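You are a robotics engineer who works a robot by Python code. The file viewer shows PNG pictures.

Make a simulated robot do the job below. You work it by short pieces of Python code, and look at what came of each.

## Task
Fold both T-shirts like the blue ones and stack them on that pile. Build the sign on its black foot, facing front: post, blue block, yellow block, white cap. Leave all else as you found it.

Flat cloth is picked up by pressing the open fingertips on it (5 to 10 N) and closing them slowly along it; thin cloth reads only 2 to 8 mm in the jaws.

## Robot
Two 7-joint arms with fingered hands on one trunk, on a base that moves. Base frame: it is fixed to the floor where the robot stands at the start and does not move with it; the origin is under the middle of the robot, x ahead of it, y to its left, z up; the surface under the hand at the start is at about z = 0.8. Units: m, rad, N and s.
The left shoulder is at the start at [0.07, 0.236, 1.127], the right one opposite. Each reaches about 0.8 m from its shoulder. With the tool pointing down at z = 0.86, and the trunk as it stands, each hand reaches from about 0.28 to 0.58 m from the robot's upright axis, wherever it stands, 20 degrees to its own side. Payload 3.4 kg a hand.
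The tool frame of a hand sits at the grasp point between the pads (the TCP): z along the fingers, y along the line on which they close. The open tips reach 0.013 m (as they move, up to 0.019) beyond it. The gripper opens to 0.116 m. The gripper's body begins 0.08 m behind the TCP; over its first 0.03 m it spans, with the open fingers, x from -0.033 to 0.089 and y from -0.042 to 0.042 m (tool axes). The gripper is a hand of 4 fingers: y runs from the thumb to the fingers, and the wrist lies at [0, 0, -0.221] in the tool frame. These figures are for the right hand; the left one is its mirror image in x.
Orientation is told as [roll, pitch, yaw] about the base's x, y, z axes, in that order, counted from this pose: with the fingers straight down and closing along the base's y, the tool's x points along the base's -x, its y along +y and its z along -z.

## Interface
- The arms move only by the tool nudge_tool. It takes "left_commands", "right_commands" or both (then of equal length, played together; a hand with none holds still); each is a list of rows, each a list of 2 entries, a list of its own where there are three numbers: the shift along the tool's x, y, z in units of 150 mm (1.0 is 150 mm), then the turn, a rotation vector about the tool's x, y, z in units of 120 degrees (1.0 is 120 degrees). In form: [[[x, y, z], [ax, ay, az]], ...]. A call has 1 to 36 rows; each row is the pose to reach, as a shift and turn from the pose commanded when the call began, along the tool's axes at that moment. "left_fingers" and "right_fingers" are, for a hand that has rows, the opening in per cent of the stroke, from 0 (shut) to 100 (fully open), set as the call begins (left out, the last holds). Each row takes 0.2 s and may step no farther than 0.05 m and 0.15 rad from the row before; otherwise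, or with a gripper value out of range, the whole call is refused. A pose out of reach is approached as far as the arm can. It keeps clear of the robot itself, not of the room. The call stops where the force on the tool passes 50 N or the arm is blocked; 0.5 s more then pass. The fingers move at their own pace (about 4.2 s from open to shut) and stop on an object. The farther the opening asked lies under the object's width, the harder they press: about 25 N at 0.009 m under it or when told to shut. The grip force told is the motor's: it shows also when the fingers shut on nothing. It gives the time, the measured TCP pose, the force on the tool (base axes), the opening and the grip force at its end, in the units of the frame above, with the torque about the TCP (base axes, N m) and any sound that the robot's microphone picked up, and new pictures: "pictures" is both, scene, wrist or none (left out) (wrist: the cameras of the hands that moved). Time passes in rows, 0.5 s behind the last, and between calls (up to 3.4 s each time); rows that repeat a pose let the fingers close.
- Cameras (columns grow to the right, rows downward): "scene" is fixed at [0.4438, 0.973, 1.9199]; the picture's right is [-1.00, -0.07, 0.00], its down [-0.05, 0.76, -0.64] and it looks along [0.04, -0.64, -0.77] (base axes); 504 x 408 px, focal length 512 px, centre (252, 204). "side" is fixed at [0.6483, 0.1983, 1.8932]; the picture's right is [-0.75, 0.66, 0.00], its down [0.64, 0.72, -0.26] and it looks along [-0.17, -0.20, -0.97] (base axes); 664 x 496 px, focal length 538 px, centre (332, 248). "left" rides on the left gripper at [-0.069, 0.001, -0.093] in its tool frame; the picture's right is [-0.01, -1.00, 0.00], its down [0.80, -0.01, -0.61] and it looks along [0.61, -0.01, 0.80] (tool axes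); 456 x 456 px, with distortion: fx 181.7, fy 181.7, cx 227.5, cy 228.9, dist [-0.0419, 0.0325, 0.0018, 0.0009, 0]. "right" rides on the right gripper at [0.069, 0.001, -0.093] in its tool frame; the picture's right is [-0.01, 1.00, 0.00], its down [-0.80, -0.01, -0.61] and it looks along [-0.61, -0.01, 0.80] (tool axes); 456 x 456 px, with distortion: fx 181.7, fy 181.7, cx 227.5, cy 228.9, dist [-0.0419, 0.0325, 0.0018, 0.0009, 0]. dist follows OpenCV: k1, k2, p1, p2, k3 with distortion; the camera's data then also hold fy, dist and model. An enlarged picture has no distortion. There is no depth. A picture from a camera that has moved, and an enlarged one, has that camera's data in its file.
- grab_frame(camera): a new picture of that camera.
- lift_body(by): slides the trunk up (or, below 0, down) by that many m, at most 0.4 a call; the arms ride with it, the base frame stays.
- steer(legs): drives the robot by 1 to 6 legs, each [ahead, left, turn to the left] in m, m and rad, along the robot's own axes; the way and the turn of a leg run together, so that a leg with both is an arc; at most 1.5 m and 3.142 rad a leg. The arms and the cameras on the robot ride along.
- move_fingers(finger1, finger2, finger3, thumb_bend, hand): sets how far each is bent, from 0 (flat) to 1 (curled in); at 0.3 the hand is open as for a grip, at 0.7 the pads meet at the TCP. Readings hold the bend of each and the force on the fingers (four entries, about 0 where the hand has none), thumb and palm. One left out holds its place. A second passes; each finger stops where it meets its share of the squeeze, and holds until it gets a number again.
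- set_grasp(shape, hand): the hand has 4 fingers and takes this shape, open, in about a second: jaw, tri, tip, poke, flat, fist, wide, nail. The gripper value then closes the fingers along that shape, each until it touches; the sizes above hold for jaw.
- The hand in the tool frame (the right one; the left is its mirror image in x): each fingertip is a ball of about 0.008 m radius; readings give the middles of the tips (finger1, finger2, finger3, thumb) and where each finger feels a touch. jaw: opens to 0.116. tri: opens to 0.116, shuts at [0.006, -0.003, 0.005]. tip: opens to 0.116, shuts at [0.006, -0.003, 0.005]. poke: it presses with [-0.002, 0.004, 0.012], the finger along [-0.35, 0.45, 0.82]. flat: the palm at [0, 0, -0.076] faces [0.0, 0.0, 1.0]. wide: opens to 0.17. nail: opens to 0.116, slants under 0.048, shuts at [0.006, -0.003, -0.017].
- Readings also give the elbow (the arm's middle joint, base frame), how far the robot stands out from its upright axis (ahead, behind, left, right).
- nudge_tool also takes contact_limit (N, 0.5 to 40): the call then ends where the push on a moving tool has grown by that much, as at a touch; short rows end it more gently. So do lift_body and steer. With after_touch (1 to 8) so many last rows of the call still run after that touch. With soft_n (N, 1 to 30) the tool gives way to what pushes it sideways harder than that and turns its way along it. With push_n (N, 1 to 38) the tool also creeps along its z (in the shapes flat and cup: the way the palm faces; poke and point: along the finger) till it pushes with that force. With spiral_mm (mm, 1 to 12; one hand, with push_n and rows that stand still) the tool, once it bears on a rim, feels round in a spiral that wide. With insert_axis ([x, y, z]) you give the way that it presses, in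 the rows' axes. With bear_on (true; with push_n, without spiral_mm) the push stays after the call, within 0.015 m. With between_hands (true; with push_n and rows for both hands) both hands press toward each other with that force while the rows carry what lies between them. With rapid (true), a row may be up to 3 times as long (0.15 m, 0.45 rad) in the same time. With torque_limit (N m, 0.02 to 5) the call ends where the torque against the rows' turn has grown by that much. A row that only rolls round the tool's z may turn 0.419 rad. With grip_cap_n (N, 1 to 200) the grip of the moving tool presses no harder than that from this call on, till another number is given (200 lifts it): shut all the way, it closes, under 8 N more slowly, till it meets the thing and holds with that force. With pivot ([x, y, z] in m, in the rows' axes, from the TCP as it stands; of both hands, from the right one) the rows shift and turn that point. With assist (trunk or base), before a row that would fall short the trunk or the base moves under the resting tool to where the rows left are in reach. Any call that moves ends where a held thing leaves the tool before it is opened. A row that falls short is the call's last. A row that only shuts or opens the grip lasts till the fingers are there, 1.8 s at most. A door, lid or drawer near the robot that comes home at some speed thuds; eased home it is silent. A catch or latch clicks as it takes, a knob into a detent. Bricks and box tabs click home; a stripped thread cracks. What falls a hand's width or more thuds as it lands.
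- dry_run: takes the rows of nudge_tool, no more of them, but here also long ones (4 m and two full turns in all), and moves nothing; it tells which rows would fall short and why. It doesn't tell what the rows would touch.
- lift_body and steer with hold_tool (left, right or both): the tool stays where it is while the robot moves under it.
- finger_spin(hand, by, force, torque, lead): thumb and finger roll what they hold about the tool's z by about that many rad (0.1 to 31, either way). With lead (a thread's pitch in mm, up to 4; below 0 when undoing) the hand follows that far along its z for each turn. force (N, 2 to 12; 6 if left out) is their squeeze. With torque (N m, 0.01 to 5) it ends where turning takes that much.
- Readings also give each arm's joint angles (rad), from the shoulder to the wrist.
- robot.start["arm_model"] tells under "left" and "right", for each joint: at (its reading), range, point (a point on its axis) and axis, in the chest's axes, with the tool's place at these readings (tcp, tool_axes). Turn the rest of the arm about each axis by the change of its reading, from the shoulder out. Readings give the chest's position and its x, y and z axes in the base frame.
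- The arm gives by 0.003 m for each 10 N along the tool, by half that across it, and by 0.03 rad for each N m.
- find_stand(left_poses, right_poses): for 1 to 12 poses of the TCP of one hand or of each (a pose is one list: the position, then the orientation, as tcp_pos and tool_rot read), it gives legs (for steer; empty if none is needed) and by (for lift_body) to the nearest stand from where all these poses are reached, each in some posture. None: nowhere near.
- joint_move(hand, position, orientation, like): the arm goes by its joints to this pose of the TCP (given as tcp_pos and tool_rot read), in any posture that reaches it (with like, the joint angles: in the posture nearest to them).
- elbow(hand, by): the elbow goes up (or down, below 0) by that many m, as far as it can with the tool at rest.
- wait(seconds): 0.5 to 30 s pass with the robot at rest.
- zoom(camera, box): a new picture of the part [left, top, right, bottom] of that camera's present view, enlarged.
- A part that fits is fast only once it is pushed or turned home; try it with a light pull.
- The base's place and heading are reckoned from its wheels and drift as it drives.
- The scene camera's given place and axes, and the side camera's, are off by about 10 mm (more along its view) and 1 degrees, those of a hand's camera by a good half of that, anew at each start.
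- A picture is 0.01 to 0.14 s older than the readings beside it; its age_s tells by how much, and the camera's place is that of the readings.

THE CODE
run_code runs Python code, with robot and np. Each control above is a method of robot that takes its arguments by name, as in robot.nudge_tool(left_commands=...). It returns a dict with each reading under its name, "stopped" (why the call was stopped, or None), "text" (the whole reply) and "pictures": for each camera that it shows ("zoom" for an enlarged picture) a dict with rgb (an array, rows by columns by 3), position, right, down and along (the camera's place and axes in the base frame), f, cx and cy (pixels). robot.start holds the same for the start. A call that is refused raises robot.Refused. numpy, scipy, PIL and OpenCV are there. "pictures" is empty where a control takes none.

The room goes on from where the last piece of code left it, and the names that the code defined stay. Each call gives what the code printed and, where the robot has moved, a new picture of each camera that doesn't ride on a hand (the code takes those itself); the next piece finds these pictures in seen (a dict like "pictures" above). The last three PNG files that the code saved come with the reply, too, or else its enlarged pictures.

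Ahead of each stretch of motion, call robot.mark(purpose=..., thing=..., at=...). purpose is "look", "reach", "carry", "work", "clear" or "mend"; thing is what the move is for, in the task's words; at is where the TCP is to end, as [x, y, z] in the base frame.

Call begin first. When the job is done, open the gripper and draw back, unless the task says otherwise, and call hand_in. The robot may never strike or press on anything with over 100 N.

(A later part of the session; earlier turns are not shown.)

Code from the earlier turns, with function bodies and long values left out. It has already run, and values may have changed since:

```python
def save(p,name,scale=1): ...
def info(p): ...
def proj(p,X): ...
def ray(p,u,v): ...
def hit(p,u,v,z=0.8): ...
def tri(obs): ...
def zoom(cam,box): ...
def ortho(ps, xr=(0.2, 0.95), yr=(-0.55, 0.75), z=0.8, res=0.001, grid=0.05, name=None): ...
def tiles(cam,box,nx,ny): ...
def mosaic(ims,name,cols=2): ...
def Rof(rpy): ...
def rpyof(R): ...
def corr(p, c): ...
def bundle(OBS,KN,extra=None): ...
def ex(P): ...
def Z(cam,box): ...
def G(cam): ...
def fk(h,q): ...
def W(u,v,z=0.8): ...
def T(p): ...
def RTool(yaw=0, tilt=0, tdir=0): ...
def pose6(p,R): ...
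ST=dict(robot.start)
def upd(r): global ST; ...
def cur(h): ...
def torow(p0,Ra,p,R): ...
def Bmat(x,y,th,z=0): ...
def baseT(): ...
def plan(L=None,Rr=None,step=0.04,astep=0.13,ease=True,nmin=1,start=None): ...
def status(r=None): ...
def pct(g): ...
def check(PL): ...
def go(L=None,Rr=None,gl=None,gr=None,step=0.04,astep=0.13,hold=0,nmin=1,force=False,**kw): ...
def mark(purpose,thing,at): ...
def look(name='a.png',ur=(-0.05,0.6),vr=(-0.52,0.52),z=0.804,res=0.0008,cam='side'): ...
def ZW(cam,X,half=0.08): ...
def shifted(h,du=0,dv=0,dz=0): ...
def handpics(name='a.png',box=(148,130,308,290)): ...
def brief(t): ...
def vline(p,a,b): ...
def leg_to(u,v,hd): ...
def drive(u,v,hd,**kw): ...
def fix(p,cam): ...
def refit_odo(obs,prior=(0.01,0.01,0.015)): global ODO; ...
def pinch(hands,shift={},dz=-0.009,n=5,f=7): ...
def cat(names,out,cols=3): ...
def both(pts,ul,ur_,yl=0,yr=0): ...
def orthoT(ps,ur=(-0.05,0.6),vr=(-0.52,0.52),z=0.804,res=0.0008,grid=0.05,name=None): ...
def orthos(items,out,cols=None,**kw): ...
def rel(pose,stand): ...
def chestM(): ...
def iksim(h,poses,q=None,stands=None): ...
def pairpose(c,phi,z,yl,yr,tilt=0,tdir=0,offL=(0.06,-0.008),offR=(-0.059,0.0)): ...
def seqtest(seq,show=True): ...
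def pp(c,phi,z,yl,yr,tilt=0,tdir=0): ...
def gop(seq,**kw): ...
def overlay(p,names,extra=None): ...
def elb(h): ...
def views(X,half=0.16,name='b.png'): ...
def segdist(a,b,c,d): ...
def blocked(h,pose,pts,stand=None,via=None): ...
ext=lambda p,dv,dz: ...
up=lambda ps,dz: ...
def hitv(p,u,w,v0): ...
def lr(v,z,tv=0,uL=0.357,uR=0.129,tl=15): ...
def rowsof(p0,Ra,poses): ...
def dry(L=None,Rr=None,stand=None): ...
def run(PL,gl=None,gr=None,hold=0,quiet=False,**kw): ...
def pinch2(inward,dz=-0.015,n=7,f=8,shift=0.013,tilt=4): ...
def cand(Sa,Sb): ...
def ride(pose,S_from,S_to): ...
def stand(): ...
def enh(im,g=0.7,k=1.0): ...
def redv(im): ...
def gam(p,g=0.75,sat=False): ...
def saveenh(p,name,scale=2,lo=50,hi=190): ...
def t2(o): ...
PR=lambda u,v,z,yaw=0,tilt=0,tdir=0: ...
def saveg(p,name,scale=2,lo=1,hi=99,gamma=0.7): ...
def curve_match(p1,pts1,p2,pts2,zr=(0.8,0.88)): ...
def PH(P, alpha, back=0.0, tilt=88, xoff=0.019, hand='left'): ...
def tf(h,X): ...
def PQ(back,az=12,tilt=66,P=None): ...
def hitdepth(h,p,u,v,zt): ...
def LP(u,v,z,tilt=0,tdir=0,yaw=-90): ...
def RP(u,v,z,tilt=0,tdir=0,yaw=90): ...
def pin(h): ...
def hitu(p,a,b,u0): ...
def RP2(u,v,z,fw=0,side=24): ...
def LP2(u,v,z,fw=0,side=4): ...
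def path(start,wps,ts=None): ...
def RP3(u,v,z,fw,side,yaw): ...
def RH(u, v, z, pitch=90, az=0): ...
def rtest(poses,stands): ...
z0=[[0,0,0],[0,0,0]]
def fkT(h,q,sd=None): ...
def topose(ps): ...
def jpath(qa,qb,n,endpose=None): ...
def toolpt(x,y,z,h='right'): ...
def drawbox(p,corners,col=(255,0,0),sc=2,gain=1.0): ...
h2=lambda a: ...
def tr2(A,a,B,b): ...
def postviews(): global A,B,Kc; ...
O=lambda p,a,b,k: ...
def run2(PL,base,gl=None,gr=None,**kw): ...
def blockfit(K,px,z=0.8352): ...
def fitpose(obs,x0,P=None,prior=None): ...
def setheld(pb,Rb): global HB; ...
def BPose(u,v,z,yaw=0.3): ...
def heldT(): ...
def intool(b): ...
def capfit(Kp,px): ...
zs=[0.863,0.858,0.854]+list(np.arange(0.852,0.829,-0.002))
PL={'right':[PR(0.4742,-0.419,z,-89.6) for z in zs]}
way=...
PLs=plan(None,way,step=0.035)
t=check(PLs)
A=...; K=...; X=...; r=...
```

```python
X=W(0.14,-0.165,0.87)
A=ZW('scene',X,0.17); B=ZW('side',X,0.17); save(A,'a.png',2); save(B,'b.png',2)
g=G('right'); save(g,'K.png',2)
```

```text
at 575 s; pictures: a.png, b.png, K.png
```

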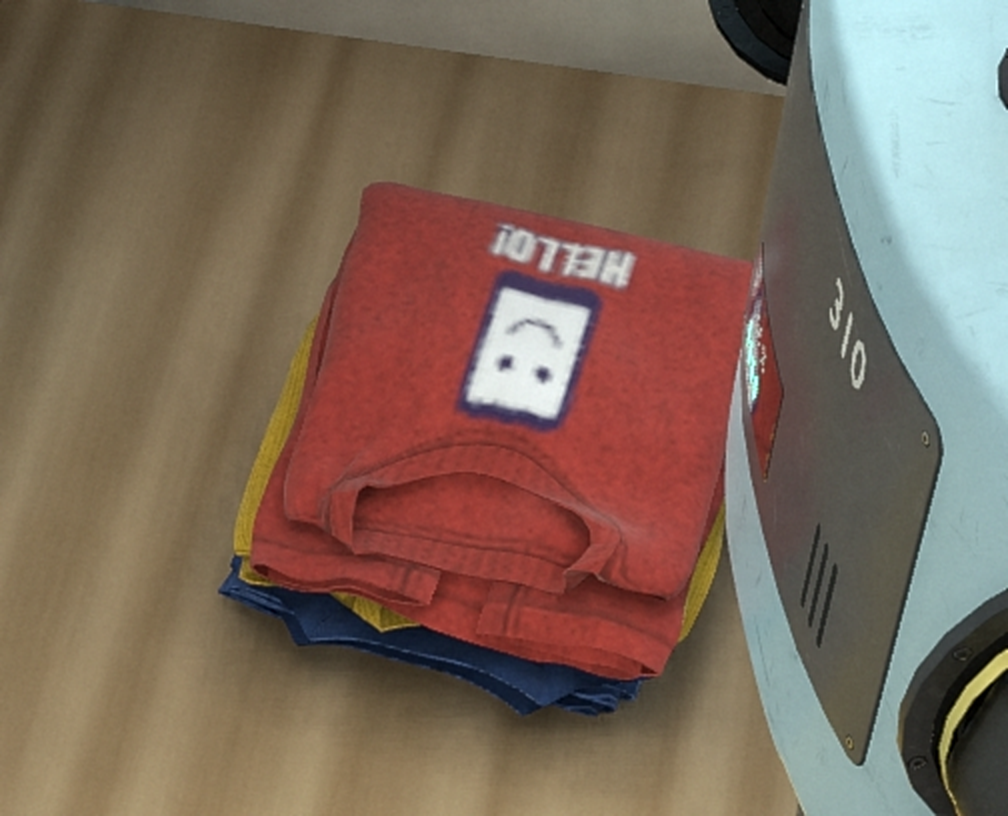

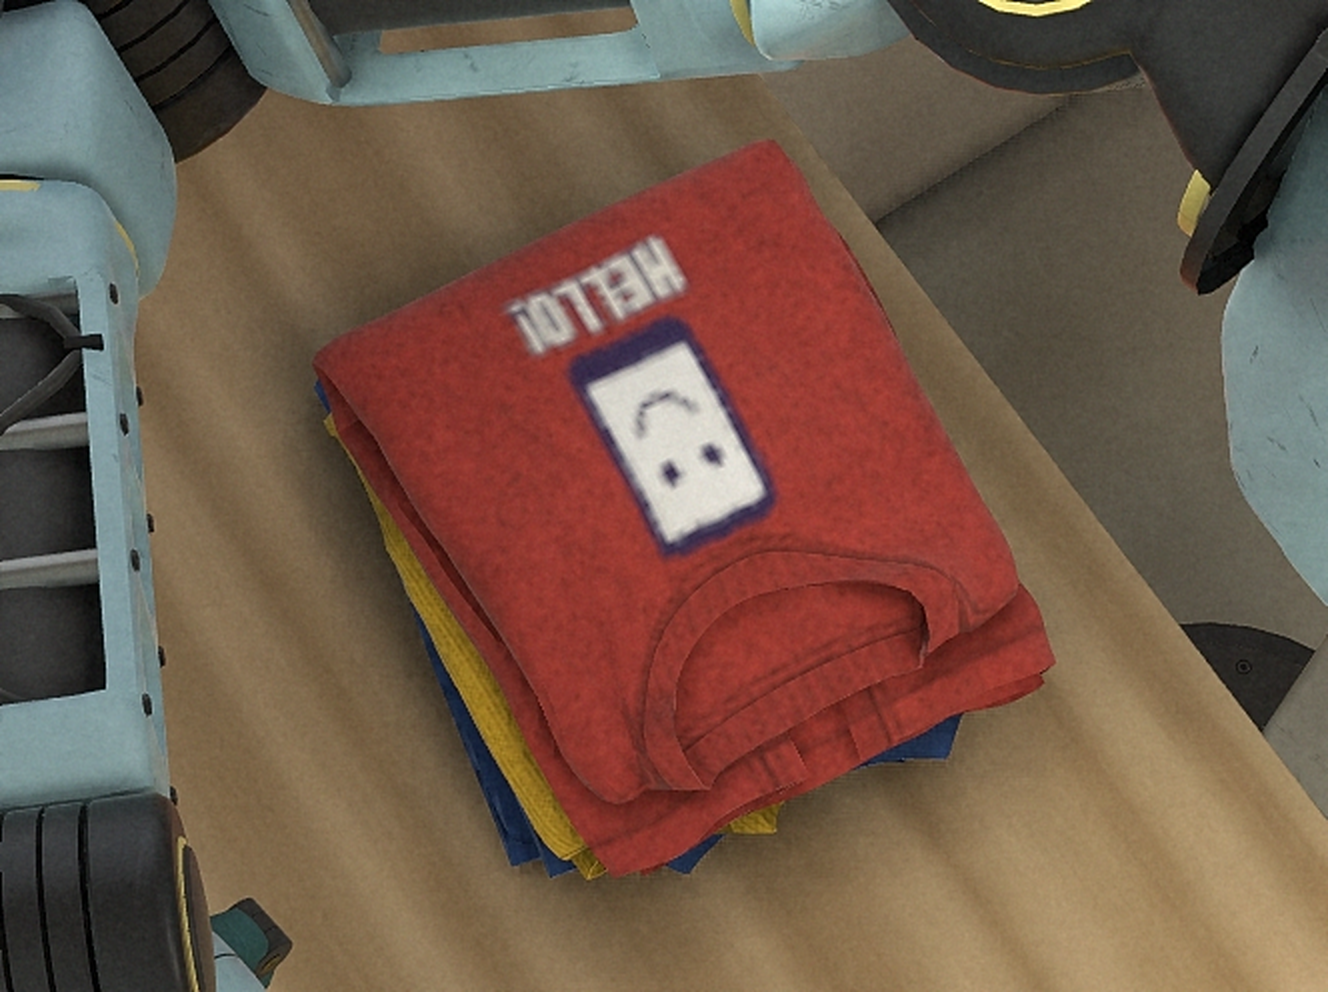

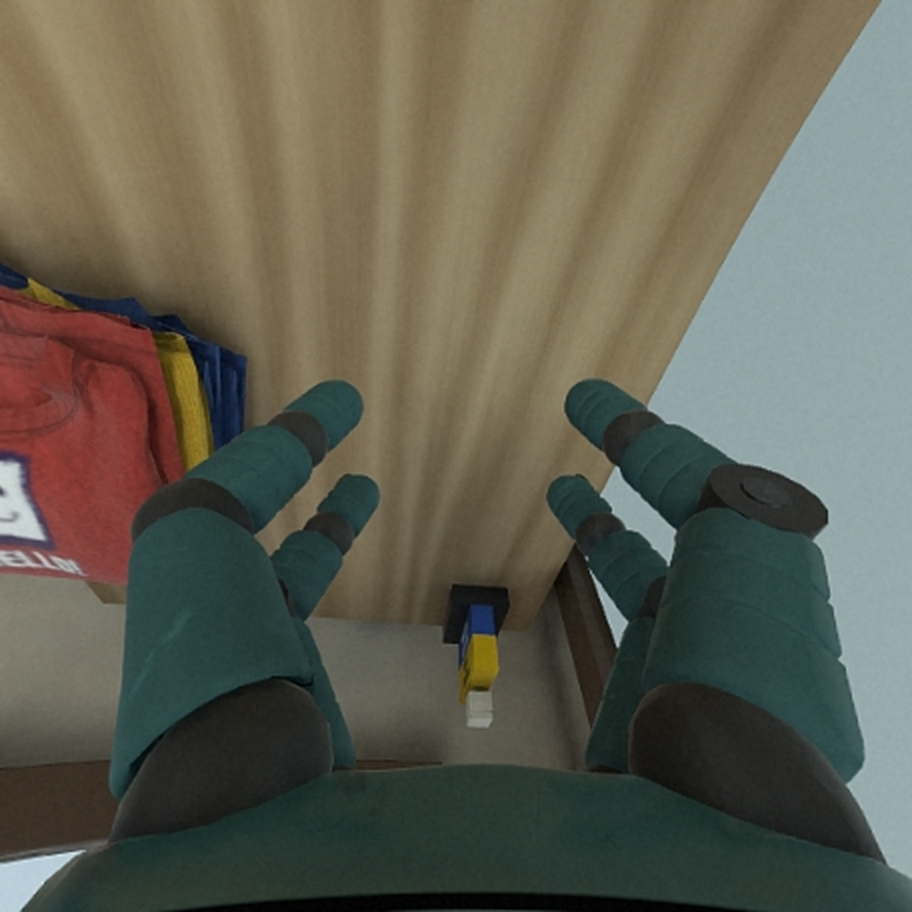

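Request:
hand_in()

```text
Handed in.
```

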